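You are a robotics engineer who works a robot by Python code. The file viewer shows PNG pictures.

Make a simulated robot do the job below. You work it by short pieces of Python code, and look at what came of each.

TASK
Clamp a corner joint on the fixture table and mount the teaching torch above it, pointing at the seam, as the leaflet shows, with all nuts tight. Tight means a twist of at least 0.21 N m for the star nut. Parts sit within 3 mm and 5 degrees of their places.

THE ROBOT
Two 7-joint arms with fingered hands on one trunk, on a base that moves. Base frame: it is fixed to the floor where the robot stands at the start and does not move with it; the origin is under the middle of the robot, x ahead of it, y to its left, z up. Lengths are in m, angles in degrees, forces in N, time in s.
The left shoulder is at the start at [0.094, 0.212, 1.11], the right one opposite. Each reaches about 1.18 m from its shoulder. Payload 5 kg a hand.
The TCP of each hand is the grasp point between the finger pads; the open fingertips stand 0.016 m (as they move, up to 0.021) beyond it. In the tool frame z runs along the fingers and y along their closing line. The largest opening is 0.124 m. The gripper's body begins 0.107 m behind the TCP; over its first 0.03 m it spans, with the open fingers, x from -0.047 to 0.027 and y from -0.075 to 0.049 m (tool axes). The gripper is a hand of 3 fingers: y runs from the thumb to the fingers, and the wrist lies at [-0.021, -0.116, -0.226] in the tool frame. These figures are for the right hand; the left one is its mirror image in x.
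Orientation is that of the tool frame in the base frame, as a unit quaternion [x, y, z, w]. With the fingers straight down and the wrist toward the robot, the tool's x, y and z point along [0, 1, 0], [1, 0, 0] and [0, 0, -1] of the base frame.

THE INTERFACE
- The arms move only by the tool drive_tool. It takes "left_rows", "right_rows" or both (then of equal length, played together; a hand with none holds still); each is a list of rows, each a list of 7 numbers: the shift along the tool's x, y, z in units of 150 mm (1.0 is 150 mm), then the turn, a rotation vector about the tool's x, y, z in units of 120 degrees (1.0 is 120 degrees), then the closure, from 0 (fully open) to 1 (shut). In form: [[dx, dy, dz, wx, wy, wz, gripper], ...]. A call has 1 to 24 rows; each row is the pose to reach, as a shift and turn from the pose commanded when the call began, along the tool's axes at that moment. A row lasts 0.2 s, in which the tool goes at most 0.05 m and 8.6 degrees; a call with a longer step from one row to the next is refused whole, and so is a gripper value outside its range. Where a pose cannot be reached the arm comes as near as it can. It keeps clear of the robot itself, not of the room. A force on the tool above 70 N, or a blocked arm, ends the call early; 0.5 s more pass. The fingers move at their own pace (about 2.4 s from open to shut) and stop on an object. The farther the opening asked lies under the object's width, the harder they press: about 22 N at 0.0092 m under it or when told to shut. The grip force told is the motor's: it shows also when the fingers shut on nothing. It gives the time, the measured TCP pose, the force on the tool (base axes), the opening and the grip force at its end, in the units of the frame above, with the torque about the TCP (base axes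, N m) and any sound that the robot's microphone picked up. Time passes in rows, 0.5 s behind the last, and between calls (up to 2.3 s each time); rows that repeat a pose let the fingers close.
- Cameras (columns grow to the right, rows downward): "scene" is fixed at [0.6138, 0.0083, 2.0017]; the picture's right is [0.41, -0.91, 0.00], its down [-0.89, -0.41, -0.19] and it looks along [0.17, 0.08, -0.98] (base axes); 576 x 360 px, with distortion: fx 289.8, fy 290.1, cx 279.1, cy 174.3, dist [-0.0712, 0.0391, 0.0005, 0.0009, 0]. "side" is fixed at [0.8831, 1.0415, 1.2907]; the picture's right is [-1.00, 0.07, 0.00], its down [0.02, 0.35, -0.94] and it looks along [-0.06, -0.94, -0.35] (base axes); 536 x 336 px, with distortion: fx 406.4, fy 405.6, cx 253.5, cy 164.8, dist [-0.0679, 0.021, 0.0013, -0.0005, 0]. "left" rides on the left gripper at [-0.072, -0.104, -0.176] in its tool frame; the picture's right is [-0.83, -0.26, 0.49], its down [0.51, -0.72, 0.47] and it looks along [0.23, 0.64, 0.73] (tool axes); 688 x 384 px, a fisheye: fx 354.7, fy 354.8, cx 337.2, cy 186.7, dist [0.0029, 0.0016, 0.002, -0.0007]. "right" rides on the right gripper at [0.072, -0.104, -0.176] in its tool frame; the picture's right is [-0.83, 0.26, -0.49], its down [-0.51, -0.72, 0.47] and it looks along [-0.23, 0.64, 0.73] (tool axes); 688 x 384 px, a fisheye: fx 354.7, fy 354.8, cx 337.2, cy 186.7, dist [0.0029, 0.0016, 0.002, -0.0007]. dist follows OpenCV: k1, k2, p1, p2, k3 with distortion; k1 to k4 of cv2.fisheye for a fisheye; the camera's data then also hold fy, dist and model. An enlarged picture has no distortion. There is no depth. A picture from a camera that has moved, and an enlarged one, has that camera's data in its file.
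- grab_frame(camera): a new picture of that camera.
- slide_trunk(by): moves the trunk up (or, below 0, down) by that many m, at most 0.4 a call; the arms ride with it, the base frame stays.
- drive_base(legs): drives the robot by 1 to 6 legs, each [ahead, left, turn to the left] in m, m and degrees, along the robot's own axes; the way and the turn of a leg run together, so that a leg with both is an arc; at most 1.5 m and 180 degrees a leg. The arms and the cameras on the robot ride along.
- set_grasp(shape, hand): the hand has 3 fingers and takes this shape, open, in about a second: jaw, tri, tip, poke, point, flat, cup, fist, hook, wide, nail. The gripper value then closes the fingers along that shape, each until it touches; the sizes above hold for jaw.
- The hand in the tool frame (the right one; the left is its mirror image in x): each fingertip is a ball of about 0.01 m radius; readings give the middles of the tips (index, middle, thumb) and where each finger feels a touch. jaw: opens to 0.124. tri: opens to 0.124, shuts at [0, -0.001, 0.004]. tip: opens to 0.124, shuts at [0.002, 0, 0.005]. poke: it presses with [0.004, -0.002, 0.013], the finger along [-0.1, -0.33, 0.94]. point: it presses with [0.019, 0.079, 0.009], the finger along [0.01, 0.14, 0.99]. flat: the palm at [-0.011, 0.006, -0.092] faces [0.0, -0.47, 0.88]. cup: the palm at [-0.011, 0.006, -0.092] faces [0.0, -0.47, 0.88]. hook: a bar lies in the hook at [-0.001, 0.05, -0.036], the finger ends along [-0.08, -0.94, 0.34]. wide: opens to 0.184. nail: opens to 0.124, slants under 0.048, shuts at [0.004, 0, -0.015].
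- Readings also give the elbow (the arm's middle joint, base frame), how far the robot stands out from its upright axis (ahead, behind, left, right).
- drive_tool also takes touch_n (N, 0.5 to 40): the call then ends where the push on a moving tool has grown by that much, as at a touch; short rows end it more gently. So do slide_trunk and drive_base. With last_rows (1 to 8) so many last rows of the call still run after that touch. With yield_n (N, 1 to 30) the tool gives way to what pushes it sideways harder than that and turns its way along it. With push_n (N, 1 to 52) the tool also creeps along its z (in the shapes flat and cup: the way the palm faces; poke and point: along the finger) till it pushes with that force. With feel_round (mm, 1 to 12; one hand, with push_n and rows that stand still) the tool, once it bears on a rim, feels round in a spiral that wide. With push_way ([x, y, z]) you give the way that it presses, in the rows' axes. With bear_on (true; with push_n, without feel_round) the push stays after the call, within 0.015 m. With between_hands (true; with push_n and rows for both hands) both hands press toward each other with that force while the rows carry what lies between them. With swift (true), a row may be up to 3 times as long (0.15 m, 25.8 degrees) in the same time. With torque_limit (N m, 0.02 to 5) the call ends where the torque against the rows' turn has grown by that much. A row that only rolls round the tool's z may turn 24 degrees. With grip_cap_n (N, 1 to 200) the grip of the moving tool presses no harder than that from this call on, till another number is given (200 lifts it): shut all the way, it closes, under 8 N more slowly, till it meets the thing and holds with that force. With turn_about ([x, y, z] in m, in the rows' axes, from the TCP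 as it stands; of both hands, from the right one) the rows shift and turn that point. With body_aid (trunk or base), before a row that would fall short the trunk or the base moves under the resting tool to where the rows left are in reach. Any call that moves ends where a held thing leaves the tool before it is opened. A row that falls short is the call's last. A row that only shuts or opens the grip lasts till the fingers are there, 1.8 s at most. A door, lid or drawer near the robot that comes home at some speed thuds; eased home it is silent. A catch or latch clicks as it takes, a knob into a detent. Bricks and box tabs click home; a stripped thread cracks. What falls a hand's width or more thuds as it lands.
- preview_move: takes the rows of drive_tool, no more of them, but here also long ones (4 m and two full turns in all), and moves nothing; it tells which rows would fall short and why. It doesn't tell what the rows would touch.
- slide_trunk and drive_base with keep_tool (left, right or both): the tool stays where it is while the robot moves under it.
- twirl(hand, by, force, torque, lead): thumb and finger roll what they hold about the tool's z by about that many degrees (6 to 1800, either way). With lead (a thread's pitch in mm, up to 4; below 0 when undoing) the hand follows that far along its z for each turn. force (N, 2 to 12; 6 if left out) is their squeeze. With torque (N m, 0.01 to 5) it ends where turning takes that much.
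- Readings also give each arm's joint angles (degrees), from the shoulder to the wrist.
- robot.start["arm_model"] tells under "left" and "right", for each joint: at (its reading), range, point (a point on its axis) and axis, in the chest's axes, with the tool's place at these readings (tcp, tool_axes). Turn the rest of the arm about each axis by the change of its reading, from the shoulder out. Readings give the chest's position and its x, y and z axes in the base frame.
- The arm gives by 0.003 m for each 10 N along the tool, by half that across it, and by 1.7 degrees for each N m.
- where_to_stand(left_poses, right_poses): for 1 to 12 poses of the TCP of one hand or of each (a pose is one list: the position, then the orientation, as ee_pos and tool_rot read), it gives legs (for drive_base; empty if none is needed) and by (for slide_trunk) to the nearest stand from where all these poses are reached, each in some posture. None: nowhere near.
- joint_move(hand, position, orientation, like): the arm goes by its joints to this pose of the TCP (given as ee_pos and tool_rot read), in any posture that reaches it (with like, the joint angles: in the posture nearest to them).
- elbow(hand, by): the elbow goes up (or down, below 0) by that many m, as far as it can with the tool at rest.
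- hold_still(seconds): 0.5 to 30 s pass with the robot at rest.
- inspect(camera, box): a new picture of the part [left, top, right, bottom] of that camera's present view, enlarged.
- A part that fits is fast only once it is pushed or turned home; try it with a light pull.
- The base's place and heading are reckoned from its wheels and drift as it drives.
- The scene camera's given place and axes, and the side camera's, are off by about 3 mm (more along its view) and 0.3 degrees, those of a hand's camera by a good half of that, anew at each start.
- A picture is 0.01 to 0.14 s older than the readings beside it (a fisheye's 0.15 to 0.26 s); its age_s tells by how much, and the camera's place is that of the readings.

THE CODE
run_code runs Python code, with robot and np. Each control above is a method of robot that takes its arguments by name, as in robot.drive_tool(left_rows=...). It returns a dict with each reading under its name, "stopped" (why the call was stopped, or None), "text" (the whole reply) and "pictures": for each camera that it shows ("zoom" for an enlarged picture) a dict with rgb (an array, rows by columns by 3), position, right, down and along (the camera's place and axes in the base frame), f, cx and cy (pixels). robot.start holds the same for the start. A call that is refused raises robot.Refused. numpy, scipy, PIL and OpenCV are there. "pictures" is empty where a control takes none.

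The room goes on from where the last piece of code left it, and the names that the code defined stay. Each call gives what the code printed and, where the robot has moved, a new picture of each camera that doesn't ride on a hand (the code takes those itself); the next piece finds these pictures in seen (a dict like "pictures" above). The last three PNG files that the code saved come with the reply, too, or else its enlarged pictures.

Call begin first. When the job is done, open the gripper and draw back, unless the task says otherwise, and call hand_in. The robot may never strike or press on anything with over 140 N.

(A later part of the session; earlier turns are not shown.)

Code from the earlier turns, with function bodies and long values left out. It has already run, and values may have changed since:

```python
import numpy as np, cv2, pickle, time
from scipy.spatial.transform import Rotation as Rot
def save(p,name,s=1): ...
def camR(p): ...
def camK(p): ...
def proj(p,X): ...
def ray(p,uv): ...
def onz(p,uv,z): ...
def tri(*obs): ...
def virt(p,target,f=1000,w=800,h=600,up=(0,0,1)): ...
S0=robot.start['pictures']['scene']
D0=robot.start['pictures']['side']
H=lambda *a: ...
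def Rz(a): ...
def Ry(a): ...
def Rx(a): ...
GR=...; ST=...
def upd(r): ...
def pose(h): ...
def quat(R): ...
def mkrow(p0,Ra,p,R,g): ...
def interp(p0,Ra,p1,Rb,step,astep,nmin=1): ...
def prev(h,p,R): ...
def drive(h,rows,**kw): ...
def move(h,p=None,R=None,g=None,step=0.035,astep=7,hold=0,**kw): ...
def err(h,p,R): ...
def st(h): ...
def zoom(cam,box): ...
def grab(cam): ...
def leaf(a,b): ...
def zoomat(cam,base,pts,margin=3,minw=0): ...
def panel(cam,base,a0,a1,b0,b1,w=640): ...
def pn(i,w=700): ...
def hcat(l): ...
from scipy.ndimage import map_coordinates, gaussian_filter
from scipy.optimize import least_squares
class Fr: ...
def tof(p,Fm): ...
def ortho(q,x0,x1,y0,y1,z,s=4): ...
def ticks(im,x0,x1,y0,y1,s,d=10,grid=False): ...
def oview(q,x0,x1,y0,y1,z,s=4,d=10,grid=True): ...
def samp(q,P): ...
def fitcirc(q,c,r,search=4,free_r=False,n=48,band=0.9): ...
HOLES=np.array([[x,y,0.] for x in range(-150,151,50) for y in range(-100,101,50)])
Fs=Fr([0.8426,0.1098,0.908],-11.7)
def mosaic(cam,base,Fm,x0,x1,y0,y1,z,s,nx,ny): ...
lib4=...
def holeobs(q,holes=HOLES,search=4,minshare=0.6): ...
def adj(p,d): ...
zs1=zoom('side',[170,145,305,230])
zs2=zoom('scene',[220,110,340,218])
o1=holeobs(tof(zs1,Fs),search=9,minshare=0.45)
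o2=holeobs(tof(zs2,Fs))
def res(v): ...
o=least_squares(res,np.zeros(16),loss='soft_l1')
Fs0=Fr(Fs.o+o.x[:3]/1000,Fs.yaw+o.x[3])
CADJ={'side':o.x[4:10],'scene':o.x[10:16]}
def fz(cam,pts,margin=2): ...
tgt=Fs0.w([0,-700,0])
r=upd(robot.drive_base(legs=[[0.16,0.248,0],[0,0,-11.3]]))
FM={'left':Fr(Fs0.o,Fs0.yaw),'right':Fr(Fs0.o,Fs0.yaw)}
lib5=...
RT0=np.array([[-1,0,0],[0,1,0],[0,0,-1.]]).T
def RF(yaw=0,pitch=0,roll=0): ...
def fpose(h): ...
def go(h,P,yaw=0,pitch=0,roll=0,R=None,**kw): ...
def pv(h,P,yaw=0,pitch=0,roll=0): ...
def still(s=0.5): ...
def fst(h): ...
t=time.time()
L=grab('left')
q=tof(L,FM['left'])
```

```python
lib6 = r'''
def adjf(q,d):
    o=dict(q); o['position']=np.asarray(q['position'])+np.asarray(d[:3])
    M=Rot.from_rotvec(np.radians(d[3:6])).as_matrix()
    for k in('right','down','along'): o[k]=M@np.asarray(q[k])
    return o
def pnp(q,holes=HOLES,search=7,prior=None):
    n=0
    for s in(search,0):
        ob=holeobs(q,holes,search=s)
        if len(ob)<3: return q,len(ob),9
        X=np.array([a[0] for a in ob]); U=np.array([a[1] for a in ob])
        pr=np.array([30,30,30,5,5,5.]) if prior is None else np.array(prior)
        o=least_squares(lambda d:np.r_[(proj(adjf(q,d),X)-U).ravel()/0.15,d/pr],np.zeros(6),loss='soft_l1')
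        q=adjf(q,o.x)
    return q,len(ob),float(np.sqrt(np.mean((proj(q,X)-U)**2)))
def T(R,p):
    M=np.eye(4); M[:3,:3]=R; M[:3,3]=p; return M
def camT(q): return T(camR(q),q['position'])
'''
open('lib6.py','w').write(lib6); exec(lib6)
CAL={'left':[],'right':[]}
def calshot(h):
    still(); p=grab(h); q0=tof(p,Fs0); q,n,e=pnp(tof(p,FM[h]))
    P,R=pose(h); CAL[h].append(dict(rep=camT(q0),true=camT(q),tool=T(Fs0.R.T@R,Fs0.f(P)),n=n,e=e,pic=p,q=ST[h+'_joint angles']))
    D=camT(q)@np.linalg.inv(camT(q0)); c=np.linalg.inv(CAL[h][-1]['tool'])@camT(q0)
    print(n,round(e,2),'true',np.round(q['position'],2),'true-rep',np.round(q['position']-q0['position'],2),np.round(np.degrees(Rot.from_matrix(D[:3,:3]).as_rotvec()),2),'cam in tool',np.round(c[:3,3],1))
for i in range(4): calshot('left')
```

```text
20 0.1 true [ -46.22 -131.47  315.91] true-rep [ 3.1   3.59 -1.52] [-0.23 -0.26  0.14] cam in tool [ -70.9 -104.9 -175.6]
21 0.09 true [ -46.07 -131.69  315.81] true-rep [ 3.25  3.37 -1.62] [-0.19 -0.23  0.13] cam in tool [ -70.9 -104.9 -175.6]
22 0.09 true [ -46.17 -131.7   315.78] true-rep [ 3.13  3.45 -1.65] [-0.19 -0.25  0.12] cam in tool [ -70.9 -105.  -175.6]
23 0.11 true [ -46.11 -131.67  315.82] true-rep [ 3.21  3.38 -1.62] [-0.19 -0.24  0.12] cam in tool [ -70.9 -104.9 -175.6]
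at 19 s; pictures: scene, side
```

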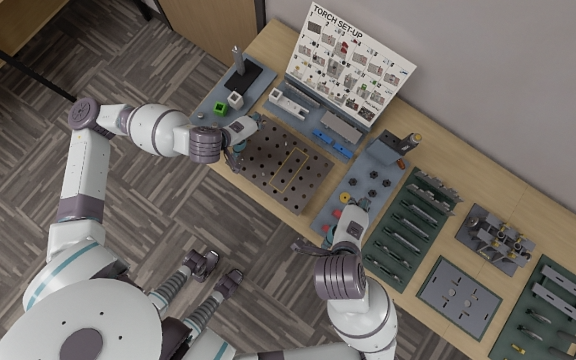

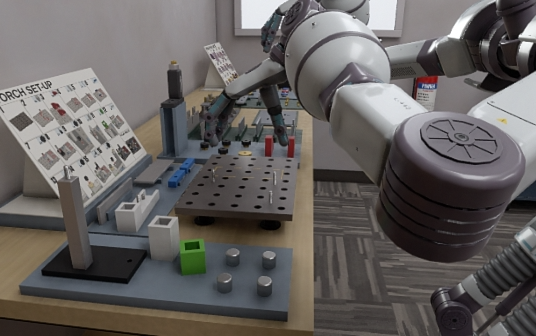

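```python
poses=[([-60,0,110],0,0,0),([-20,40,90],-30,0,0),([-40,60,110],-60,0,0),([0,60,110],-90,0,0),([-60,20,130],-30,15,0),([-100,0,130],0,0,15),([-60,20,150],25,0,0),([-40,0,110],10,-12,-10),([-100,-20,90],0,0,0)]
for P,y,pi,ro in poses:
    t=pv('left',P,y,pi,ro)
    if not t.startswith('every'): print(P,y,t); continue
    go('left',P,y,pi,ro); calshot('left'); fst('left'); print('   ',ST['left_joint angles'],ST['left_elbow'])
```

```text
22 0.12 true [  15.76 -101.5   283.06] true-rep [ 2.57  4.11 -2.47] [-0.21 -0.09  0.15] cam in tool [ -72.  -105.1 -177.6]
l t 20.2 P [-59.   -0.7 107.8] ypr [-0.04 -0.09  0.07] F [-0.9  0.  -0.2] T [ 0.   -0.01  0.01] w 0.1236 gf 0.1
    [100.3, 38.5, -67.1, 119.9, 47.1, -96.1, 70.1] [0.7032, 0.636, 1.1168]
18 0.1 true [ -6.81 -83.83 266.01] true-rep [ 3.14  2.17 -1.42] [-0.2  -0.03  0.09] cam in tool [ -72.4 -104.2 -175.7]
l t 22.2 P [-21.   40.2  91.6] ypr [-29.92  -0.1    0.05] F [-0.2  0.6 -0.1] T [ 0.02  0.05 -0.03] w 0.1236 gf 0.1
    [99.7, 37.7, -67.1, 110.4, 57.2, -76.0, 38.1] [0.7019, 0.6272, 1.1151]
19 0.1 true [-91.09 -52.33 284.77] true-rep [ 4.57  3.22 -0.56] [-0.09  0.19  0.17] cam in tool [ -73.3 -103.8 -176.7]
l t 24.2 P [-41.5  59.7 108.8] ypr [-60.06   0.21  -0.15] F [-0.2 -0.5  0.3] T [0.02 0.   0.03] w 0.1236 gf 0.1
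    [100.5, 38.5, -64.0, 100.1, 80.7, -69.5, -3.4] [0.7054, 0.6353, 1.1217]
16 0.1 true [-99.19 -10.85 284.5 ] true-rep [ 2.88  1.82 -2.04] [-0.18  0.1   0.27] cam in tool [ -73.6 -105.1 -176.2]
l t 26.3 P [  2.8  60.9 110.2] ypr [-90.18  -0.13   0.1 ] F [ 0.4 -0.  -0.2] T [ 0.    0.   -0.02] w 0.1236 gf 0.1
    [101.5, 30.1, -63.0, 88.2, 96.4, -77.6, -37.0] [0.7285, 0.5656, 1.1201]
16 0.09 true [ -68.28 -141.3   272.4 ] true-rep [ 4.19  3.42 -1.94] [-0.31 -0.05  0.09] cam in tool [ -70.5 -105.7 -177.1]
l t 29.1 P [-60.2  19.1 131.1] ypr [-29.76  15.16   0.06] F [ 0.2 -0.7  0.1] T [0.01 0.01 0.01] w 0.1236 gf 0.1
    [93.2, 47.5, -60.2, 122.5, 48.2, -66.8, 41.1] [0.6569, 0.7058, 1.0911]
27 0.1 true [  16.93 -101.6   279.75] true-rep [ 2.49  3.15 -1.68] [-0.09 -0.29  0.14] cam in tool [ -71.4 -105.3 -175. ]
l t 31.3 P [-99.6   0.7 130.7] ypr [-0.28 -0.16 15.09] F [ 0.5 -0.4 -0.4] T [0.01 0.   0.  ] w 0.1236 gf 0.0
    [103.9, 36.8, -69.2, 118.9, 44.4, -107.5, 61.7] [0.7133, 0.6166, 1.1399]
15 0.07 true [ 51.23 -40.81 322.84] true-rep [ 2.76  2.49 -2.99] [ 0.16 -0.15  0.21] cam in tool [ -72.3 -103.8 -177.3]
l t 33.3 P [-61.3  19.5 148.5] ypr [25.22 -0.07  0.09] F [-0.3  0.4 -0.3] T [ 0.01 -0.02 -0.03] w 0.1236 gf 0.0
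    [116.7, 34.3, -81.1, 114.0, 55.1, -105.3, 97.2] [0.7308, 0.5995, 1.217]
17 0.11 true [ 14.33 -54.26 312.26] true-rep [ 4.16  2.48 -0.97] [-0.02  0.16  0.13] cam in tool [ -72.1 -104.8 -175. ]
l t 35.1 P [-40.8  -0.6 110.6] ypr [ 10.1  -11.95 -10.09] F [-0.  -0.8  0. ] T [0.01 0.01 0.01] w 0.1236 gf 0.1
    [109.3, 39.9, -76.1, 114.5, 62.9, -88.5, 86.0] [0.7109, 0.6423, 1.1727]
24 0.09 true [ -24.67 -121.35  263.87] true-rep [ 2.6   3.14 -2.26] [-0.15 -0.23  0.09] cam in tool [ -71.8 -105.4 -176.6]
l t 36.9 P [-100.1  -19.7   89.5] ypr [ 0.05 -0.19  0.31] F [-0.3  0.4 -0.7] T [ 0.   -0.02  0.  ] w 0.1236 gf 0.1
    [110.4, 46.9, -81.4, 124.1, 51.2, -86.5, 75.8] [0.6827, 0.6932, 1.1796]
at 37 s; pictures: scene, side
```

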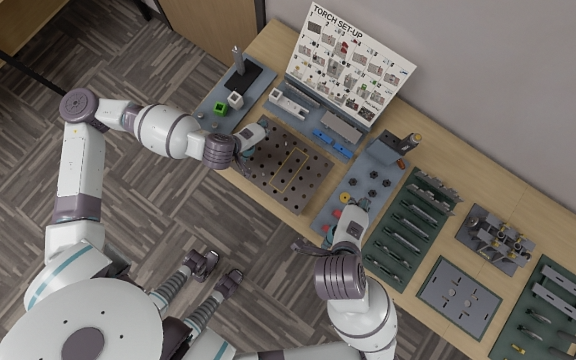

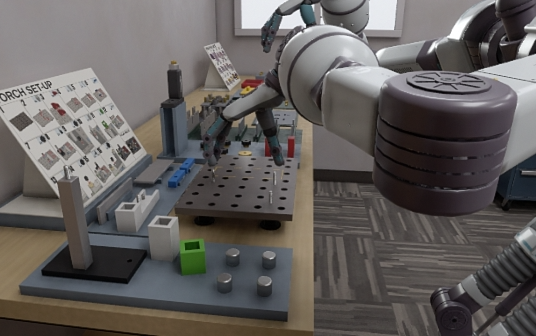

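```python
lib7 = r'''
def Tv(v): return T(Rot.from_rotvec(np.radians(v[3:6])).as_matrix(),v[:3])
def vT(M): return np.r_[M[:3,3],np.degrees(Rot.from_matrix(M[:3,:3]).as_rotvec())]
inv=np.linalg.inv
def nomX(h):
    s=1 if h=='left' else -1
    return None
'''
exec(lib7)
def solveHE(h,keys=('tool','rep'),verbose=True):
    C=CAL[h]; Xn=[inv(c['tool'])@c['rep'] for c in C]
    Rm=Rot.from_matrix([x[:3,:3] for x in Xn]).mean().as_matrix(); X0=T(Rm,[-72 if h=='left' else 72,-104,-176])
    if verbose: print('mean cam in tool',np.mean([x[:3,3] for x in Xn],0),np.std([vT(inv(X0)@x) for x in Xn],0))
    def f(v):
        Y=Tv(v[:6]); X=X0@Tv(v[6:]); out=[]
        for c in C:
            tt=c['true']@inv(X)
            if 'tool' in keys: out.append(vT(inv(tt)@Y@c['tool'])/np.array([.6,.6,.6,.15,.15,.15]))
            if 'rep' in keys: out.append(vT(inv(c['true'])@Y@c['rep']@Tv(v[6:]))/np.array([.6,.6,.6,.15,.15,.15]))
            if 'cmd' in keys and 'cmd' in c: out.append(vT(inv(tt)@Tv(v[12:18])@c['cmd'])/np.array([.3,.3,.3,.1,.1,.1]))
        out.append(v[6:12]/np.array([1.8,1.8,1.8,.18,.18,.18])); out.append(v[3:5]/0.1); out.append(v[12:]/10)
        return np.concatenate(out)
    o=least_squares(f,np.zeros(18)); v=o.x
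    if verbose:
        print('Y',v[:6],'dX',v[6:12],'Yc',v[12:]); print('sd',np.sqrt(np.diag(inv(o.jac.T@o.jac)))[:12])
        for c in C: print(np.round(vT(inv(c['true']@inv(X0@Tv(v[6:12])))@Tv(v[:6])@c['tool']),2),np.round(vT(inv(c['true'])@Tv(v[:6])@c['rep']@Tv(v[6:12])),2), np.round(vT(inv(c['true']@inv(X0@Tv(v[6:12])))@Tv(v[12:18])@c['cmd']),2) if 'cmd' in c else '')
    return Tv(v[:6]),X0@Tv(v[6:12]),X0
CAL['left']=CAL['left'][3:]
# tracked commands
CMD={h:T(pose(h)[1],pose(h)[0]) for h in('left','right')}
def drive(h,rows,**kw):
    r=upd(robot.drive_tool(**{h+'_rows':rows},**kw)); GR[h]=rows[-1][6]
    a=np.array(rows[-1]); CMD[h]=CMD[h]@T(Rot.from_rotvec(np.radians(a[3:6]*120)).as_matrix(),a[:3]*0.15)
    if r['stopped'] or any(k in kw for k in('push_n','yield_n','turn_about')): resync(h)
    return r
def resync(h): CMD[h]=T(pose(h)[1],pose(h)[0])
def cpose(h): return CMD[h][:3,3].copy(),CMD[h][:3,:3].copy()
def move(h,p=None,R=None,g=None,step=0.035,astep=7,hold=0,**kw):
    p0,Ra=cpose(h)
    p=p0 if p is None else np.asarray(p,float); R=Ra if R is None else R; g=GR[h] if g is None else g
    for it in range(12):
        p0,Ra=cpose(h); w=interp(p0,Ra,p,R,step,astep); w=w+[w[-1]]*hold
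        r=drive(h,[mkrow(p0,Ra,a,b,g) for a,b in w[:24]],**kw)
        if r['stopped']: print('STOP',r['stopped']); break
        if len(w)<=24: break
    e=np.linalg.norm(cpose(h)[0]-pose(h)[0])
    if e>0.005: print('WARN cmd-meas',np.round((cpose(h)[0]-pose(h)[0])*1000,1))
    return r
def calshot(h):
    still(); p=grab(h); q0=tof(p,Fs0); q,n,e=pnp(tof(p,FM[h]))
    P,R=pose(h); Pc,Rc=cpose(h)
    if n>=8: CAL[h].append(dict(rep=camT(q0),true=camT(q),tool=T(Fs0.R.T@R,Fs0.f(P)),cmd=T(Fs0.R.T@Rc,Fs0.f(Pc)),n=n,e=e,pic=p,q=ST[h+'_joint angles']))
    print(n,round(e,2),end='; ')
for P,y,pi,ro in poses[::-1][1:]+[([-60,-20,90],40,0,0),([-60,0,110],0,0,0)]:
    go('left',P,y,pi,ro); calshot('left')
Y,X,X0=solveHE('left',('tool','rep','cmd'))
```

```text
19 0.11; 16 0.11; 27 0.11; 15 0.09; 20 0.13; 17 0.1; 19 0.09; 20 0.1; 22 0.11; 20 0.11; mean cam in tool [ -71.7815 -104.6308 -175.8721] [0.9485 0.8598 0.8289 0.0916 0.0706 0.0825]
Y [ 1.8946  2.3936 -0.639  -0.0006  0.0447 -0.0095] dX [ 1.1149 -0.318   0.9068 -0.1524  0.1008 -0.2084] Yc [ 3.3052  2.4531  0.4342  0.1701 -0.195  -0.0955]
sd [0.1647 0.165  0.4666 0.0308 0.0303 0.0868 0.2838 0.2701 0.3436 0.0513 0.0462 0.0654]
[-0.77  0.78 -0.59 -0.14  0.   -0.07] [-0.03  0.46 -0.21 -0.   -0.14  0.02] 
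[-0.12  0.41  0.47 -0.17  0.07 -0.03] [ 0.29  0.31 -1.42  0.06 -0.03 -0.05] 
[ 0.58  0.26 -0.    0.02 -0.01 -0.02] [-0.04  0.07  0.36 -0.03 -0.04 -0.06] 
[ 0.68 -1.54  1.5  -0.19 -0.08  0.05] [ 1.33  1.78 -0.59  0.08  0.09 -0.12] 
[ 1.1   0.33  0.18  0.16 -0.07  0.01] [ 0.1  -0.15 -0.53 -0.01  0.08  0.1 ] 
[-0.6   1.19 -0.12 -0.16  0.12 -0.02] [-0.48  0.59 -1.07  0.06 -0.08 -0.02] 
[-0.56  1.08 -0.92 -0.02  0.07 -0.03] [ 0.33  0.14 -0.08 -0.07 -0.15  0.07] 
[-0.25  0.43  0.2   0.05 -0.06  0.04] [-0.57 -1.22 -0.53 -0.17  0.06  0.12] 
[ 0.91  0.57 -0.01  0.29 -0.1  -0.01] [-0.88  0.17  0.96 -0.08  0.25 -0.14] 
[ 0.27  0.52  0.13  0.13  0.12 -0.23] [ 0.06 -0.29 -0.64 -0.05 -0.12  0.  ] 
[-0.25  0.85  1.21  0.14  0.03 -0.04] [-0.37 -0.15  0.76 -0.1  -0.01 -0.01] [-0.08 -0.3   0.83  0.14 -0.23 -0.27]
[-0.12  0.01 -0.29  0.17  0.1  -0.01] [ 1.04 -0.89 -0.38 -0.18 -0.03  0.2 ] [-0.68  0.44 -0.53  0.26 -0.01  0.13]
[ 0.23 -0.42 -0.41  0.12  0.08 -0.03] [-0.19 -0.18  0.05 -0.05  0.   -0.08] [ 0.39 -0.01  0.33 -0.01  0.05  0.14]
[-1.28 -0.52 -0.72  0.02  0.1  -0.1 ] [ 0.16  0.63 -0.74 -0.03 -0.13  0.07] [-0.38  0.44 -0.2  -0.09 -0.16  0.18]
[ 0.52  0.74 -0.27  0.21 -0.06  0.01] [-0.46 -0.28  1.18 -0.08 -0.03  0.  ] [-0.07  0.44 -0.09  0.06 -0.13 -0.21]
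[-0.21 -0.09 -0.98 -0.13  0.12  0.04] [ 2.47  1.51  0.47  0.01 -0.05  0.03] [ 0.06 -0.11 -0.34 -0.18  0.08  0.06]
[ 0.23  0.23  0.1   0.03 -0.13  0.  ] [-0.53  0.92 -0.59  0.06  0.1  -0.03] [ 0.55 -0.31  0.11  0.14  0.04  0.01]
[-0.75  0.28 -0.71  0.12  0.07 -0.04] [-0.24 -0.42 -0.11 -0.13 -0.01  0.12] [ 0.05 -0.15 -0.11 -0.02  0.15  0.01]
[-0.3  -0.86 -0.09 -0.12 -0.1   0.23] [-0.28  1.12 -0.52  0.14  0.1   0.01] [ 0.22 -0.03  0.18 -0.3  -0.28 -0.13]
[-1.27  0.26 -0.45  0.05  0.17  0.11] [-0.57  0.92  0.14 -0.08  0.02  0.08] [ 0.27 -0.01  0.14 -0.02  0.16  0.  ]
at 57 s; pictures: scene, side
```

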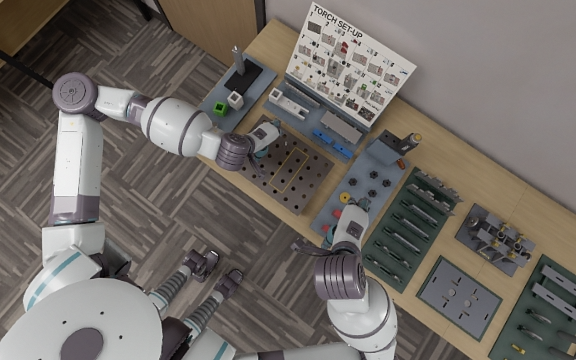

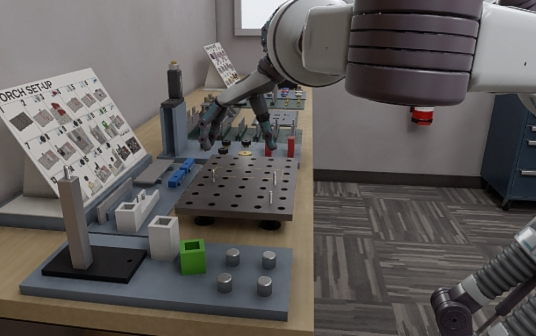

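```python
HE={'left':X}; NOM={'left':X0}
v=vT(Y); FM['left']=Fr(Fs0.w(-v[:3]),Fs0.yaw-v[5]); FM['right']=Fr(FM['left'].o,FM['left'].yaw)
def setcmd(h,Tf): CMD[h]=T(FM[h].R@Tf[:3,:3],FM[h].w(Tf[:3,3]))
def getcmd(h): return T(FM[h].R.T@CMD[h][:3,:3],FM[h].f(CMD[h][:3,3]))
setcmd('left',CAL['left'][-1]['true']@inv(X))
go('left',[-150,-40,260]); go('left',[-330,-60,300]); fst('left')
resync('right'); go('right',[150,-30,200]); fst('right')
rp=[([120,-30,140],0,0,0)]+[([-P[0],P[1],P[2]],-y,pi,-ro) for P,y,pi,ro in poses]+[([60,-20,90],-40,0,0),([60,0,110],0,0,0),([20,40,90],30,0,0),([0,60,130],80,0,0),([40,20,100],45,0,0),([100,0,110],0,0,0)]
for P,y,pi,ro in rp:
    t=pv('right',P,y,pi,ro)
    if not t.startswith('every'): print(P,y,t); continue
    go('right',P,y,pi,ro); calshot('right')
Y,X,X0=solveHE('right',('tool','rep','cmd'))
```

```text
l t 60.8 P [-329.3  -59.7  300.1] ypr [-0.05  0.1  -0.23] F [-0.8  0.4 -1.2] T [-0.05 -0.    0.02] w 0.1236 gf 0.1
r t 62.3 P [150.7 -27.3 199.2] ypr [-0.05 -0.15 -0.18] F [-0.3  1.2 -0.1] T [-0.01  0.04 -0.02] w 0.1237 gf 0.0
21 0.11; 22 0.13; 18 0.13; 17 0.11; 20 0.14; 17 0.09; 25 0.12; 15 0.07; 21 0.11; 23 0.09; 17 0.09; 20 0.1; 21 0.1; 19 0.14; 19 0.13; 24 0.11; mean cam in tool [  72.4961 -104.0136 -176.1753] [1.3446 0.7631 0.7622 0.0729 0.0791 0.0636]
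Y [ 2.0357  2.769  -1.1579 -0.0388  0.0606 -0.2291] dX [-0.9653  1.2691  0.3837  0.0046  0.0572 -0.2866] Yc [ 2.4904  3.8326 -1.6123 -0.0174  0.0397 -0.2085]
sd [0.17   0.17   0.5281 0.0321 0.0316 0.0859 0.3022 0.2878 0.3872 0.0496 0.0456 0.064 ]
[0.84 0.84 0.37 0.06 0.09 0.05] [ 0.19 -0.36  0.41 -0.12 -0.18  0.04] [ 0.11  0.47  0.28  0.04  0.07 -0.02]
[ 0.13 -0.94  0.09  0.03  0.    0.05] [ 0.93 -0.49  0.04 -0.02 -0.   -0.05] [ 0.44  0.37 -0.18  0.   -0.02 -0.02]
[-1.01  0.07 -0.56 -0.09 -0.05  0.12] [-0.65  0.18  0.08  0.02  0.09  0.04] [ 0.08 -0.45 -0.14 -0.05  0.17  0.05]
[-0.68 -0.05 -0.46 -0.    0.09 -0.13] [ 0.37  0.16 -0.5   0.09  0.01  0.09] [-0.04 -0.06  0.25  0.    0.06  0.14]
[ 1.67  0.01  0.33 -0.01 -0.1   0.04] [ 0.28 -0.34 -0.54 -0.04  0.07 -0.04] [-0.16 -0.4  -0.65  0.02 -0.   -0.06]
[-0.77 -0.36 -0.52 -0.01  0.01 -0.03] [ 0.4   0.82  1.39  0.17 -0.07  0.02] [ 0.24 -0.63 -0.05  0.04  0.06 -0.01]
[ 0.55 -0.15  0.55  0.06  0.09  0.03] [-0.43 -1.11 -0.64 -0.04 -0.18  0.01] [-0.35  0.58  0.39  0.19 -0.08 -0.15]
[ 0.29 -0.3  -0.18 -0.23  0.   -0.05] [-0.78  0.1  -0.76  0.05  0.01  0.13] [-0.27 -0.58  0.14 -0.21 -0.11 -0.08]
[-1.2  -0.33  0.7  -0.08  0.11 -0.03] [-0.02  0.82 -0.22  0.14  0.02  0.01] [-0.25 -0.73  0.06 -0.04 -0.01 -0.04]
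[-0.12  0.45  0.21 -0.13  0.01  0.04] [-0.68  0.42 -0.57  0.04  0.11 -0.03] [ 0.08  0.06  0.03 -0.25 -0.24  0.22]
[-0.53  0.7  -0.35  0.07 -0.1  -0.03] [-0.32 -1.64  0.41 -0.06 -0.04 -0.05] [ 0.22  0.8  -0.02  0.22  0.08 -0.01]
[-1.18  0.59 -0.86  0.04  0.07 -0.14] [-1.4   0.29 -0.12  0.11 -0.04  0.03] [-0.52 -0.42  0.05  0.27  0.1   0.04]
[-0.15 -0.15  1.44 -0.09  0.02 -0.  ] [ 1.17 -0.56 -0.95  0.   -0.02  0.  ] [ 0.8   0.64 -0.24 -0.19  0.06 -0.07]
[-0.47  0.44  1.44  0.17  0.21 -0.1 ] [ 0.9  -0.79  1.01 -0.09 -0.14  0.  ] [-0.82  0.62  0.66  0.14 -0.04  0.07]
[-0.   -0.11 -0.54 -0.06  0.08 -0.02] [-1.5  -0.35 -1.04  0.06  0.04  0.06] [ 0.39 -0.33 -0.11 -0.07 -0.21  0.05]
[-0.33  0.05 -0.32  0.08 -0.07  0.02] [-0.35  0.61 -0.16  0.04  0.   -0.06] [-0.01 -0.06 -0.41 -0.01 -0.01 -0.05]
at 95 s; pictures: scene, side
```

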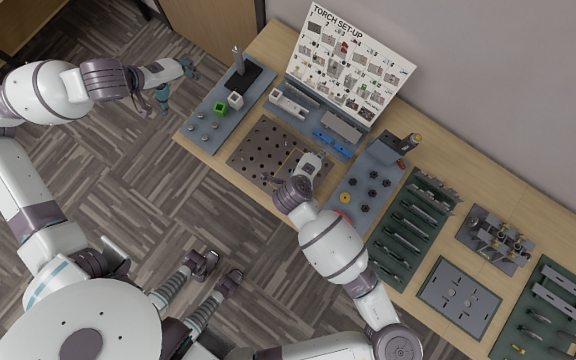

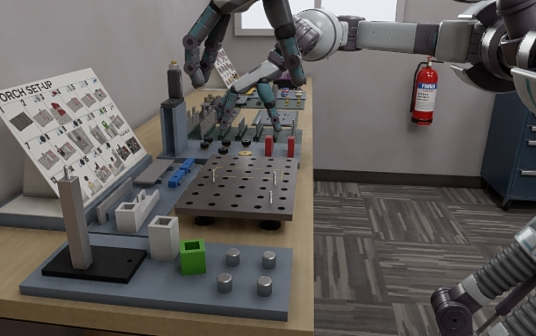

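```python
HE['right']=X; NOM['right']=X0
v=vT(Y); FM['right']=Fr(Fs0.w(-v[:3]),Fs0.yaw+0.12); FM['left']=Fr(FM['left'].o,Fs0.yaw+0.10)
setcmd('right',CAL['right'][-1]['true']@inv(X))
lib8 = r'''
CAM={}
def setcam(p,M):
    q={k:v for k,v in p.items() if k!='_f'}; q['position']=M[:3,3].copy(); q['right'],q['down'],q['along']=M[:3,0].copy(),M[:3,1].copy(),M[:3,2].copy(); return q
def loc(h,update=True,holes=None,search=4,wait=True,verbose=True,prior=(2,2,2,.5,.5,.5)):
    if wait: still()
    p=grab(h); M=getcmd(h)@HE[h] if update else T(*fpose(h)[::-1])@HE[h]
    q0=setcam(p,M); q,n,e=pnp(q0,HOLES if holes is None else holes,search=search,prior=prior)
    if n<5 or e>0.3: q=q0
    Tt=camT(q)@inv(HE[h]); d=Tt[:3,3]-getcmd(h)[:3,3]
    if update: setcmd(h,Tt)
    CAM[h]=(p,q,Tt)
    if verbose: print('loc',h,'holes',n,round(e,2),'TCP',np.round(Tt[:3,3],2),'ypr',np.round(Rot.from_matrix(Tt[:3,:3]@RT0.T).as_euler('ZXY',degrees=True),2),'true-cmd',np.round(d,2))
    return q
def hz(h,pts,margin=3):
    p,q,Tt=CAM[h]; z=zoomat(h,q,np.array(pts,float),margin)
    Rrel=camR(p).T@camR(z)
    return setcam(z,T(camR(q)@Rrel,q['position']))
def box(c,sx,sy=None,sz=0):
    sy=sx if sy is None else sy
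    return np.array(c,float)+np.array([[a*sx,b*sy,d*sz] for a in(-1,1) for b in(-1,1) for d in(-1,1)])
def Z(cam,pts,margin=2): return hz(cam,pts,margin) if cam in('left','right') else fz(cam,pts,margin)
def circ(c,r,n=40,a0=0,a1=360):
    th=np.radians(a0+(np.arange(n)+.5)*(a1-a0)/n); return np.array(c)+r*np.c_[np.cos(th),np.sin(th),0*th],np.c_[-np.sin(th),np.cos(th),0*th]
def seg(a,b,n=12,m=0.08):
    a=np.array(a,float);b=np.array(b,float); t=np.linspace(m,1-m,n)[:,None]; return a+(b-a)*t,np.tile((b-a)/np.linalg.norm(b-a),(n,1))
def cat(*l): return np.vstack([x[0] for x in l]),np.vstack([x[1] for x in l])
def poly(P,n=12,closed=True): return cat(*[seg(P[i],P[(i+1)%len(P)],n) for i in range(len(P)-(0 if closed else 1))])
def rect(c,sx,sy,yaw=0,n=12): return poly(np.array(c)+np.array([[-sx/2,-sy/2,0],[sx/2,-sy/2,0],[sx/2,sy/2,0],[-sx/2,sy/2,0]])@Rz(yaw).T,n)
def cylsil(q,c,r,z0,z1,n=8):
    d=np.array([c[0],c[1]])-q['position'][:2]; D=np.linalg.norm(d); d/=D; nn=np.array([-d[1],d[0]]); k=r/D; out=[]
    for s in(-1,1):
        xy=np.array(c[:2])+r*(s*nn*np.sqrt(max(0,1-k*k))-d*k); out.append(seg([*xy,z0],[*xy,z1],n))
    return cat(*out)
def xf(M,m): return m[0]@M[:3,:3].T+M[:3,3],m[1]@M[:3,:3].T
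def pxmm(q,P): return q['f']/np.linalg.norm(np.mean(P,0)-q['position'])
def fitedges(views,model,x0,sig,ranges=(2.5,1.2,0.6,0.5),verbose=True,thr=3):
    x=np.array(x0,float); sig=np.array(sig,float); x0=x.copy()
    for rg in ranges:
        obs=[]
        for i,q in enumerate(views):
            m=model(x,q,i)
            if m is None: obs.append(None); continue
            P,Tn=m; uv=proj(q,P); t=proj(q,P+Tn*0.1)-uv; t/=np.linalg.norm(t,axis=1,keepdims=True); nn=np.c_[-t[:,1],t[:,0]]
            s=pxmm(q,P); R_=max(2.0,rg*s); ds=np.arange(-R_,R_+.01,0.25)
            im=q.get('_f')
            if im is None: im=q['_f']=np.asarray(q['rgb']).astype(np.float32)
            def S(off):
                U=uv[:,None]+nn[:,None]*(ds+off)[None,:,None]; acc=0
                for w in(-1.5,0,1.5):
                    V=U+t[:,None]*w; acc=acc+np.stack([map_coordinates(im[...,c],[V[...,1],V[...,0]],order=1,cval=np.nan) for c in range(3)],-1)/3
                return acc
            g=np.linalg.norm(S(.8)-S(-.8),axis=-1); ok=~np.isnan(g).any(1); g=gaussian_filter(np.nan_to_num(g),(0,2))
            k=(g*np.exp(-0.5*(ds/R_)**2)).argmax(1)
            for _ in range(4):
                kk=np.clip(k[:,None]+np.array([-1,0,1]),0,len(ds)-1); k=kk[np.arange(len(k)),np.take_along_axis(g,kk,1).argmax(1)]
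            ok&=(k>0)&(k<len(ds)-1)&(g[np.arange(len(k)),k]>thr)
            obs.append((uv+nn*ds[k][:,None],nn,ok,s))
        def f(v):
            out=[]
            for i,(q,o) in enumerate(zip(views,obs)):
                if o is None: continue
                out.append((((proj(q,model(v,q,i)[0])-o[0])*o[1]).sum(1))[o[2]]/max(0.5,o[3]*0.12*rg/0.5))
            return np.concatenate(out+[(v-x0)/sig])
        o=least_squares(f,x,loss=lambda z:_loss(z,len(x))); x=o.x
    if verbose:
        sd=np.sqrt(np.diag(np.linalg.pinv(o.jac.T@o.jac))); s_=[]
        for i,(q,ob) in enumerate(zip(views,obs)):
            if ob is None: continue
            e=(((proj(q,model(x,q,i)[0])-ob[0])*ob[1]).sum(1))/ob[3]; s_.append('%.2f'%np.mean(ob[2]&(np.abs(e)<max(0.3,0.8/ob[3]))))
        print('fit',np.round(x,2),'sd',np.round(sd,2),'inl',s_)
    return x
def _loss(z,k):
    r=np.vstack([np.log1p(z),1/(1+z),-1/(1+z)**2]); r[0,-k:]=z[-k:]; r[1,-k:]=1; r[2,-k:]=0; return r
def overlay(q,m,s=2,crop=None,col=(0,255,0)):
    im=cv2.resize(np.asarray(q['rgb']).astype(np.uint8),None,fx=s,fy=s,interpolation=cv2.INTER_CUBIC)
    if m is not None:
        uv=(proj(q,m[0] if isinstance(m,tuple) else m)+.5)*s-.5
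        for u,v in uv: cv2.circle(im,(int(round(u*8)),int(round(v*8))),8,col,-1,cv2.LINE_AA,3)
        if crop:
            lo=np.maximum(0,uv.min(0)-crop).astype(int); hi=(uv.max(0)+crop).astype(int); im=im[lo[1]:hi[1],lo[0]:hi[0]]
    return im
def tile(ims,W=1400):
    rows=[];cur=[];w=0
    for a in ims:
        if a.shape[1]>W: a=cv2.resize(a,None,fx=W/a.shape[1],fy=W/a.shape[1],interpolation=cv2.INTER_AREA)[:,:W]
        if w+a.shape[1]>W and cur: rows.append(cur);cur=[];w=0
        cur.append(a);w+=a.shape[1]
    rows.append(cur); out=[]
    for r in rows:
        h=max(a.shape[0] for a in r); c=np.zeros((h,W,3),np.uint8); x=0
        for a in r: c[:a.shape[0],x:x+a.shape[1]]=a; x+=a.shape[1]
        out.append(c)
    return np.vstack(out)
def show(views,model,x,name='a.png',s=2,crop=50):
    save(tile([overlay(q,model(x,q,i),s,crop) for i,q in enumerate(views) if model(x,q,i) is not None]),name)
'''
open('lib8.py','w').write(lib8); exec(lib8)
go('right',[-120,-20,130],20); qr=loc('right')
B=box([-345,-60,-15],60,60,15)
V=[Z('scene',B),Z('side',B),Z('right',B)]
save(tile([overlay(v,None,1.2) for v in V]),'a.png'); save(qr,'b.png',2)
```

```text
loc right holes 6 0.08 TCP [-120.72  -21.71  129.6 ] ypr [20.02 -0.28 -0.14] true-cmd [-0.72 -1.71 -0.4 ]
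at 97 s; pictures: scene, side, a.png, b.png
```

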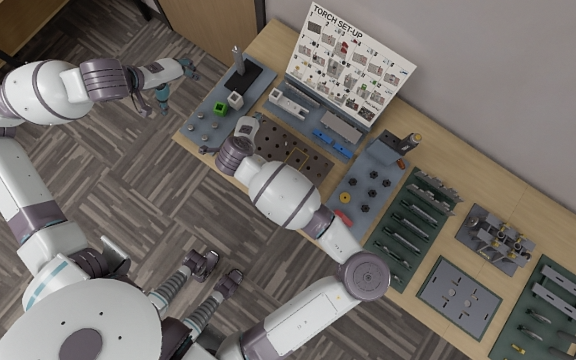

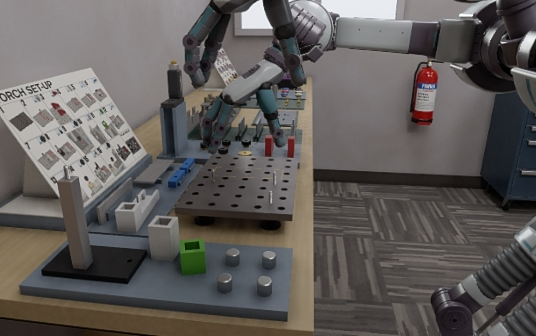

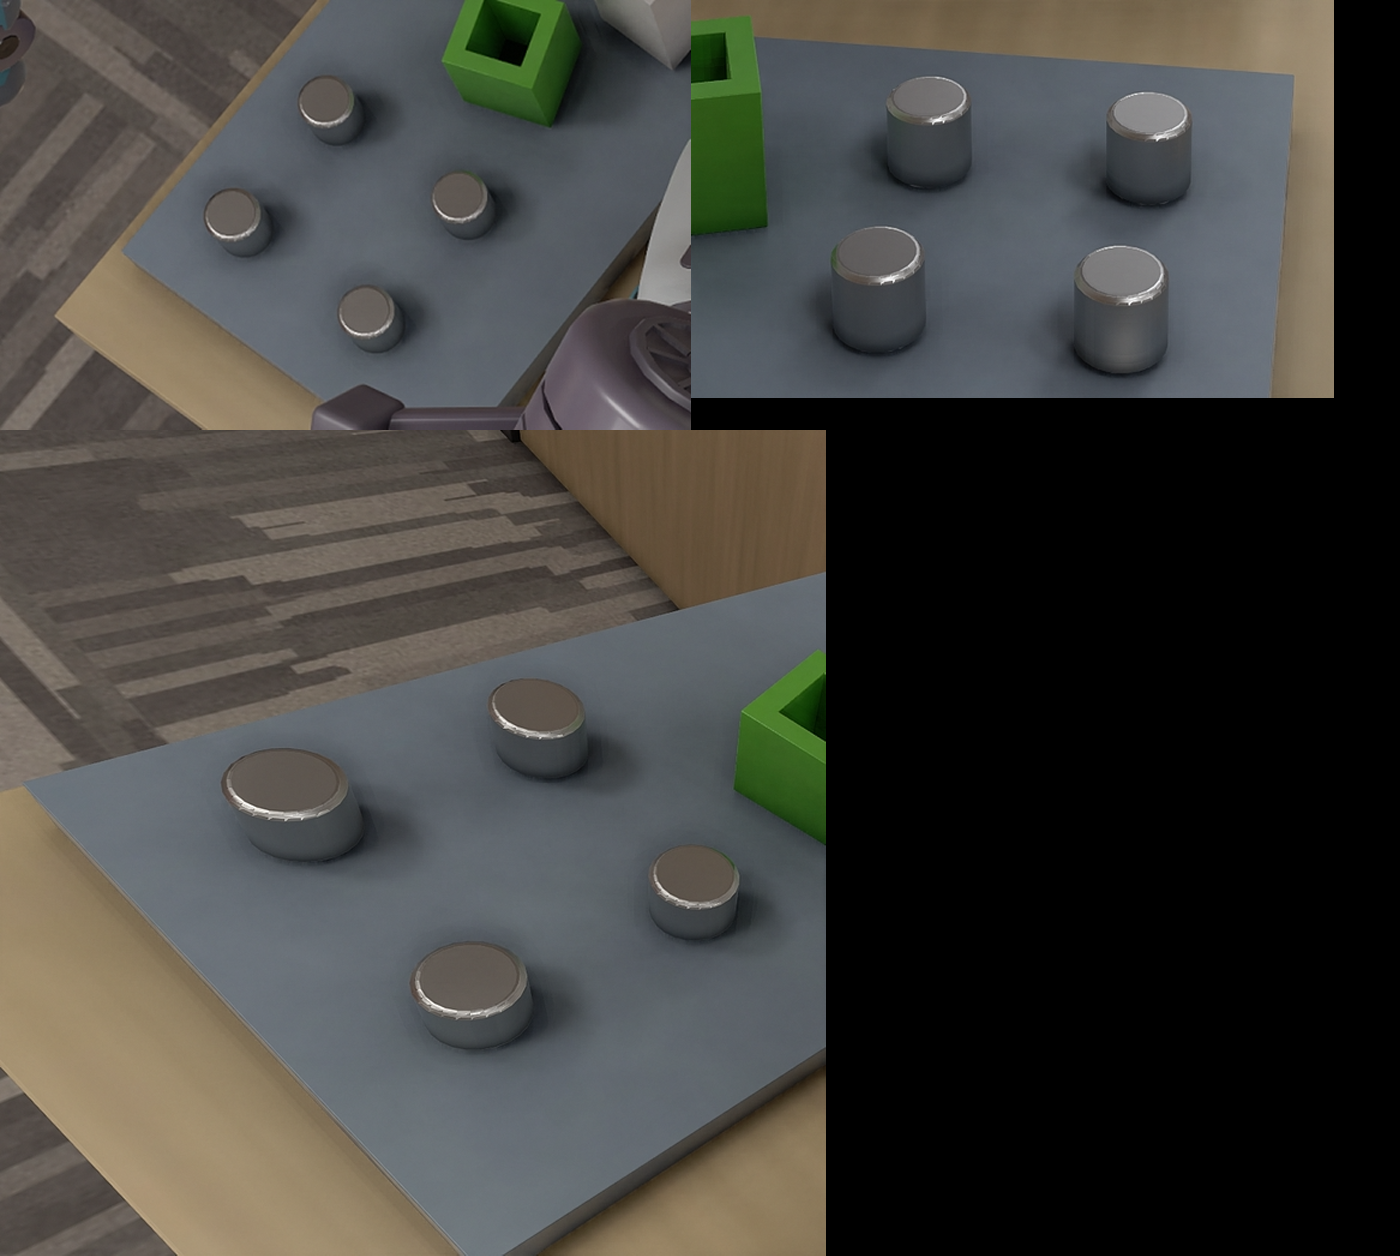

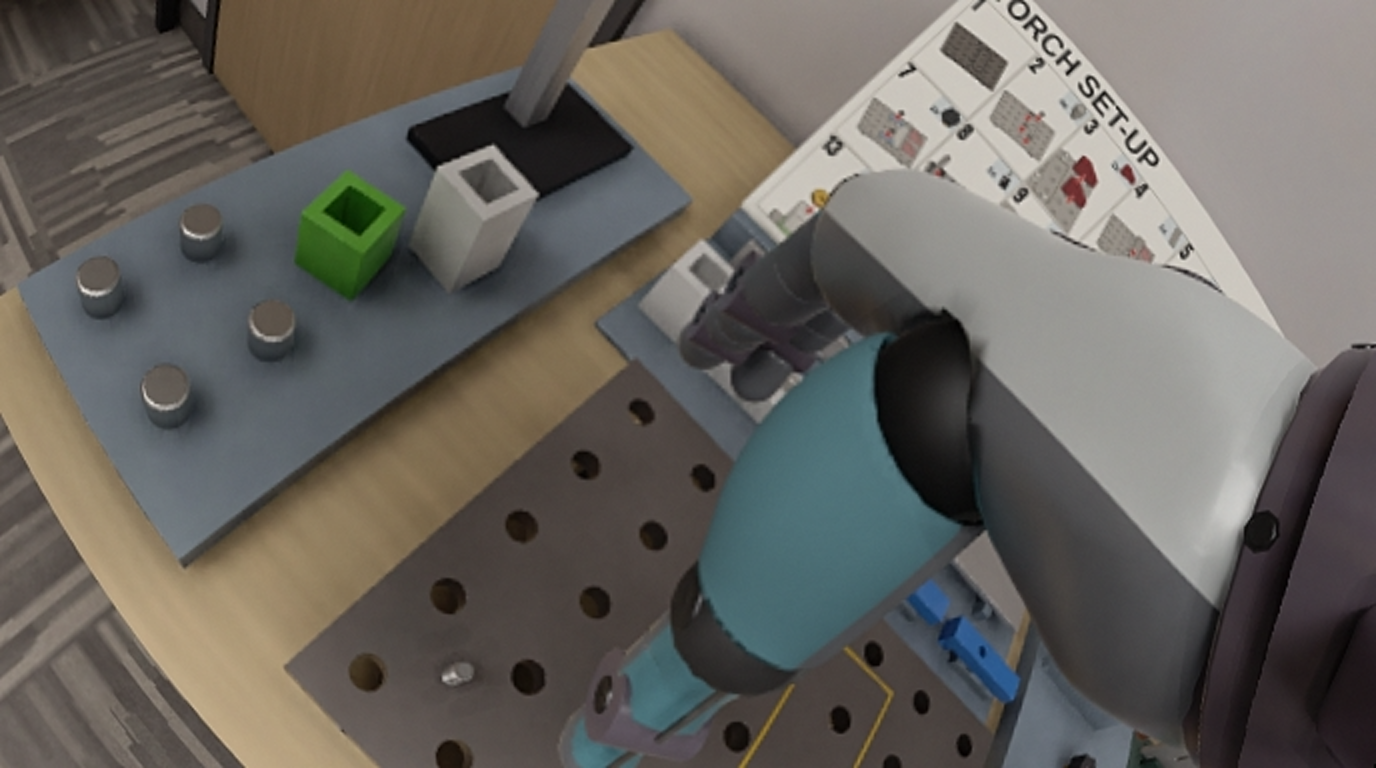

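```python
def tpx(v,u,ox=0,oy=0,s=1.2): return (v,((u[0]-ox+.5)/s-.5,(u[1]-oy+.5)/s-.5))
def trif(*obs):
    X,e=tri(*obs); return X,[round(x/1000,2) for x in e]
PIN=[]
for a,b,c in [((366,310),(1149,113),(472,976)),((459,195),(929,98),(694,874)),((231,211),(1122,270),(286,780)),((326,99),(877,251),(538,705))]:
    X,e=trif(tpx(V[0],a),tpx(V[1],b,691),tpx(V[2],c,0,430)); print(X,e)
    def m(x,q,i): return cat(circ(x[:3],x[3]),cylsil(q,x,x[4],x[2]-18,x[2]-3))
    x=fitedges(V,m,[*X,10,12],[2,2,2,.5,.5],ranges=(1,.6,.5)); PIN.append(x)
print('tray',trif(tpx(V[0],(125,251)),tpx(V[2],(25,780),0,430)))
for h in HOLES[:15]:
    print(h[:2],*[np.round(a,2) for a in fitcirc(qr,h,8,search=2)])
```

```text
[-309.428   -89.5792  -12.4781] [0.12, 0.51, 0.6]
fit [-309.3   -89.83  -12.06   10.34   12.16] sd [0.05 0.04 0.06 0.04 0.07] inl ['0.57', '0.64', '0.54']
[-309.6204  -24.8734  -12.7326] [0.28, 0.33, 0.14]
fit [-309.56  -24.97  -11.87   10.53   12.35] sd [0.05 0.04 0.05 0.04 0.05] inl ['0.64', '0.80', '0.41']
[-384.8156  -89.6551  -11.9741] [0.58, 0.66, 0.55]
fit [-384.62  -89.91  -11.92   10.5    12.22] sd [0.05 0.04 0.05 0.03 0.07] inl ['0.57', '0.73', '0.36']
[-384.4883  -24.5043  -12.4035] [0.28, 0.38, 0.34]
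fit [-384.89  -25.03  -12.24   10.32   12.36] sd [0.06 0.04 0.06 0.04 0.06] inl ['0.66', '0.86', '0.29']
tray (array([-420.7488, -129.2022,  -31.3828]), [0.21, 0.21])
[-150. -100.] [-149.95  -99.96    0.  ] 8 0.14 0.67
[-150.  -50.] [-150.12  -49.98    0.  ] 8 0.16 0.79
[-150.    0.] [-149.9     0.08    0.  ] 8 0.15 0.69
[-150.   50.] [-150.11   49.94    0.  ] 8 0.17 0.5
[-150.  100.] [-150.06   99.35    0.  ] 8 0.14 0.42
[-100. -100.] [-99.78 -99.98   0.  ] 8 0.11 0.5
[-100.  -50.] [-100.01  -50.04    0.  ] 8 0.13 0.65
[-100.    0.] [-100.11    0.05    0.  ] 8 0.16 0.6
[-100.   50.] [-100.15   49.99    0.  ] 8 0.14 0.56
[-100.  100.] [-100.21  100.18    0.  ] 8 0.15 0.42
[ -50. -100.] [ -52. -102.    0.] 8 9 0.0
[-50. -50.] [-52. -50.   0.] 8 9 0.21
[-50.   0.] [-48.   2.   0.] 8 9 0.02
[-50.  50.] [-48.  50.   0.] 8 9 0.25
[-50. 100.] [-51.5  98.5   0. ] 8 9 0.0
at 97 s; pictures: none, as the robot has not moved
```

```python
lib9 = r'''
def fitcirc(q,c,r,search=4,free_r=False,n=48,band=0.9):
    c=np.array(c,float); th=np.arange(n)*2*np.pi/n; e=np.c_[np.cos(th),np.sin(th),0*th]
    px=np.linalg.norm(c-q['position'])/q['f']; band=max(band,1.5*px); go_=max(.25,.6*px); tol=max(.3,.55*px)
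    if search>0:
        g=np.arange(-search,search+.01,0.5); A,B=np.meshgrid(g,g); C=c+np.c_[A.ravel(),B.ravel(),0*A.ravel()]; o_=max(.6,px)
        d=np.linalg.norm(samp(q,C[:,None]+e*(r+o_))-samp(q,C[:,None]+e*(r-o_)),axis=-1)
        sc=np.nan_to_num(np.sqrt(d)).mean(1); c=C[np.argmax(sc)]
    for it in range(2):
        rr=r+np.linspace(-band,band,37); P=c+e[:,None]*rr[None,:,None]
        d=np.linalg.norm(samp(q,P+e[:,None]*go_)-samp(q,P-e[:,None]*go_),axis=-1)
        ok=~np.isnan(d).any(1); d=np.nan_to_num(d); d=gaussian_filter(d,(0,2))
        k=d.argmax(1); ok&=(k>0)&(k<len(rr)-1)&(d.max(1)>5)
        if ok.sum()<n*0.4: return c,r,9,ok.mean()
        E=(c+e*rr[k][:,None])[ok,:2]
        f=lambda v:np.linalg.norm(E-v[:2],axis=1)-(v[2] if free_r else r)
        o=least_squares(f,[c[0],c[1],r],loss='cauchy',f_scale=tol/2); c[:2]=o.x[:2]
        if free_r: r=o.x[2]
    res=f(o.x); inl=np.abs(res)<tol
    return c,r,float(np.sqrt(np.mean(res[inl]**2)))*0.3/tol if inl.any() else 9,inl.sum()/n
def grip(h,g,n=1,**kw):
    r=drive(h,[[0,0,0,0,0,0,float(g)]]*n,**kw); return r
def shape(h,s):
    r=upd(robot.set_grasp(shape=s,hand=h)); GR[h]=0.; return r
def tips(h): return np.round(np.array(ST[h+'_fingertips'])*1000,1).tolist()
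'''
open('lib9.py','w').write(lib9); exec(lib9)
loc('right')
go('right',[100,-30,200],0); go('right',[300,-80,260],0)
TAB={}
for s in('tri','tip','nail','jaw'):
    shape('left',s); TAB[s]=[]
    for g in(0,0.3,0.5,0.6,0.7,0.8,0.9,1.0):
        grip('left',g); TAB[s].append((g,ST['left_grip_width']*1000,tips('left'))); print(s,TAB[s][-1],ST['left_grasp_force'])
    if s=='tri': L=grab('left'); save(L,'a.png')
    if s=='tip': L=grab('left'); save(L,'b.png')
    if s=='nail': L=grab('left'); save(L,'c.png')
```

```text
loc right holes 14 0.1 TCP [-120.06  -22.19  129.43] ypr [20.01 -0.04 -0.16] true-cmd [ 0.66 -0.49 -0.17]
tri (0, 122.2, [[-12.6, 71.3, 4.2], [11.8, 72.5, 4.7], [-0.1, -71.4, 2.1]]) 0.1
tri (0.3, 88.0, [[-12.3, 53.2, 5.0], [13.2, 53.1, 5.0], [-0.5, -54.5, 4.3]]) 0.1
tri (0.5, 62.4, [[-11.4, 41.3, 5.3], [12.5, 40.8, 4.8], [0.3, -41.6, 2.6]]) 0.2
tri (0.6, 49.0, [[-11.7, 34.2, 5.4], [11.8, 35.4, 4.7], [-0.7, -34.8, 3.8]]) 0.0
tri (0.7, 37.5, [[-12.9, 28.0, 5.3], [12.4, 27.8, 4.3], [0.1, -30.3, 2.8]]) 0.0
tri (0.8, 25.3, [[-12.0, 22.4, 5.2], [12.6, 21.3, 3.8], [-0.8, -22.4, 3.5]]) 0.0
tri (0.9, 12.6, [[-12.1, 14.4, 4.7], [11.9, 14.9, 3.8], [-0.4, -14.8, 3.0]]) 0.1
tri (1.0, 0.0, [[-11.3, 4.9, 4.6], [12.7, 4.5, 3.3], [-0.2, -4.8, 1.8]]) 22.2
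tip (0, 121.80000000000001, [[0.2, 71.7, 2.3], [14.0, -3.7, -56.9], [0.2, -73.7, 2.5]]) 0.1
tip (0.3, 84.6, [[-0.9, 52.6, 5.1], [14.0, -3.7, -56.9], [-0.1, -54.3, 4.0]]) 0.1
tip (0.5, 62.0, [[-0.1, 39.1, 4.8], [13.1, -3.5, -56.4], [-0.2, -41.9, 4.4]]) 0.1
tip (0.6, 50.3, [[0.4, 35.6, 5.0], [12.9, -3.8, -56.3], [-0.1, -35.8, 4.2]]) 0.0
tip (0.7, 36.7, [[-1.4, 26.6, 4.7], [12.9, -3.8, -56.3], [0.1, -28.2, 3.8]]) 0.1
tip (0.8, 25.0, [[-2.0, 23.1, 4.9], [13.2, -3.5, -55.9], [0.1, -23.0, 3.5]]) 0.0
tip (0.9, 12.7, [[-2.4, 14.8, 4.7], [12.9, -3.7, -57.7], [-0.3, -17.7, 3.2]]) 0.0
tip (1.0, 0.0, [[-3.9, 6.6, 5.0], [12.8, -4.2, -60.8], [0.9, -6.0, 2.9]]) 22.4
nail (0, 109.7, [[0.0, 70.7, 3.2], [12.7, -4.6, -57.4], [0.5, -71.6, 2.7]]) 0.1
nail (0.3, 85.4, [[0.2, 52.9, 4.5], [12.7, -4.6, -57.4], [0.0, -55.6, 2.2]]) 0.1
nail (0.5, 65.4, [[-0.9, 30.6, -0.6], [13.1, -4.6, -60.7], [-0.9, -31.8, -4.8]]) 9.9
nail (0.6, 50.7, [[-2.5, 34.1, -13.0], [13.4, -4.7, -57.2], [-1.9, -35.3, -14.7]]) 0.0
nail (0.7, 37.699999999999996, [[-3.3, 27.9, -15.0], [13.4, -4.1, -56.5], [-3.1, -30.2, -16.1]]) 0.1
nail (0.8, 25.7, [[-4.6, 22.3, -13.3], [12.1, -5.0, -56.9], [-3.3, -23.7, -17.5]]) 0.0
nail (0.9, 12.7, [[-5.1, 15.8, -13.8], [12.1, -5.0, -56.9], [-2.6, -17.5, -17.2]]) 0.1
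nail (1.0, 0.0, [[-5.8, 6.4, -13.6], [12.1, -5.0, -56.9], [-2.6, -10.3, -16.0]]) 20.5
jaw (0, 118.1, [[-7.8, 68.0, 4.8], [16.1, 72.0, 5.3], [-0.1, -73.0, 2.4]]) 0.1
jaw (0.3, 87.7, [[-7.9, 53.1, 4.3], [16.0, 52.4, 5.1], [-0.7, -53.0, 3.5]]) 0.1
jaw (0.5, 61.9, [[-8.8, 40.3, 5.5], [14.0, 40.4, 5.6], [-0.3, -41.7, 3.9]]) 0.0
jaw (0.6, 49.6, [[-8.4, 34.6, 5.1], [15.7, 33.8, 5.7], [0.8, -35.2, 4.1]]) 0.2
jaw (0.7, 38.800000000000004, [[-7.6, 28.2, 5.2], [15.2, 29.1, 4.3], [-0.3, -29.2, 2.7]]) 0.0
jaw (0.8, 25.2, [[-8.5, 21.1, 5.4], [14.7, 20.8, 5.0], [-0.5, -23.5, 3.2]]) 0.0
jaw (0.9, 12.6, [[-7.4, 14.1, 4.8], [15.0, 15.5, 5.9], [-0.2, -15.5, 3.0]]) 0.1
jaw (1.0, 0.0, [[-9.1, 6.8, 4.7], [16.3, 4.4, 2.8], [0.0, -5.0, 2.6]]) 22.2
at 143 s; pictures: scene, side, a.png, b.png, c.png
```

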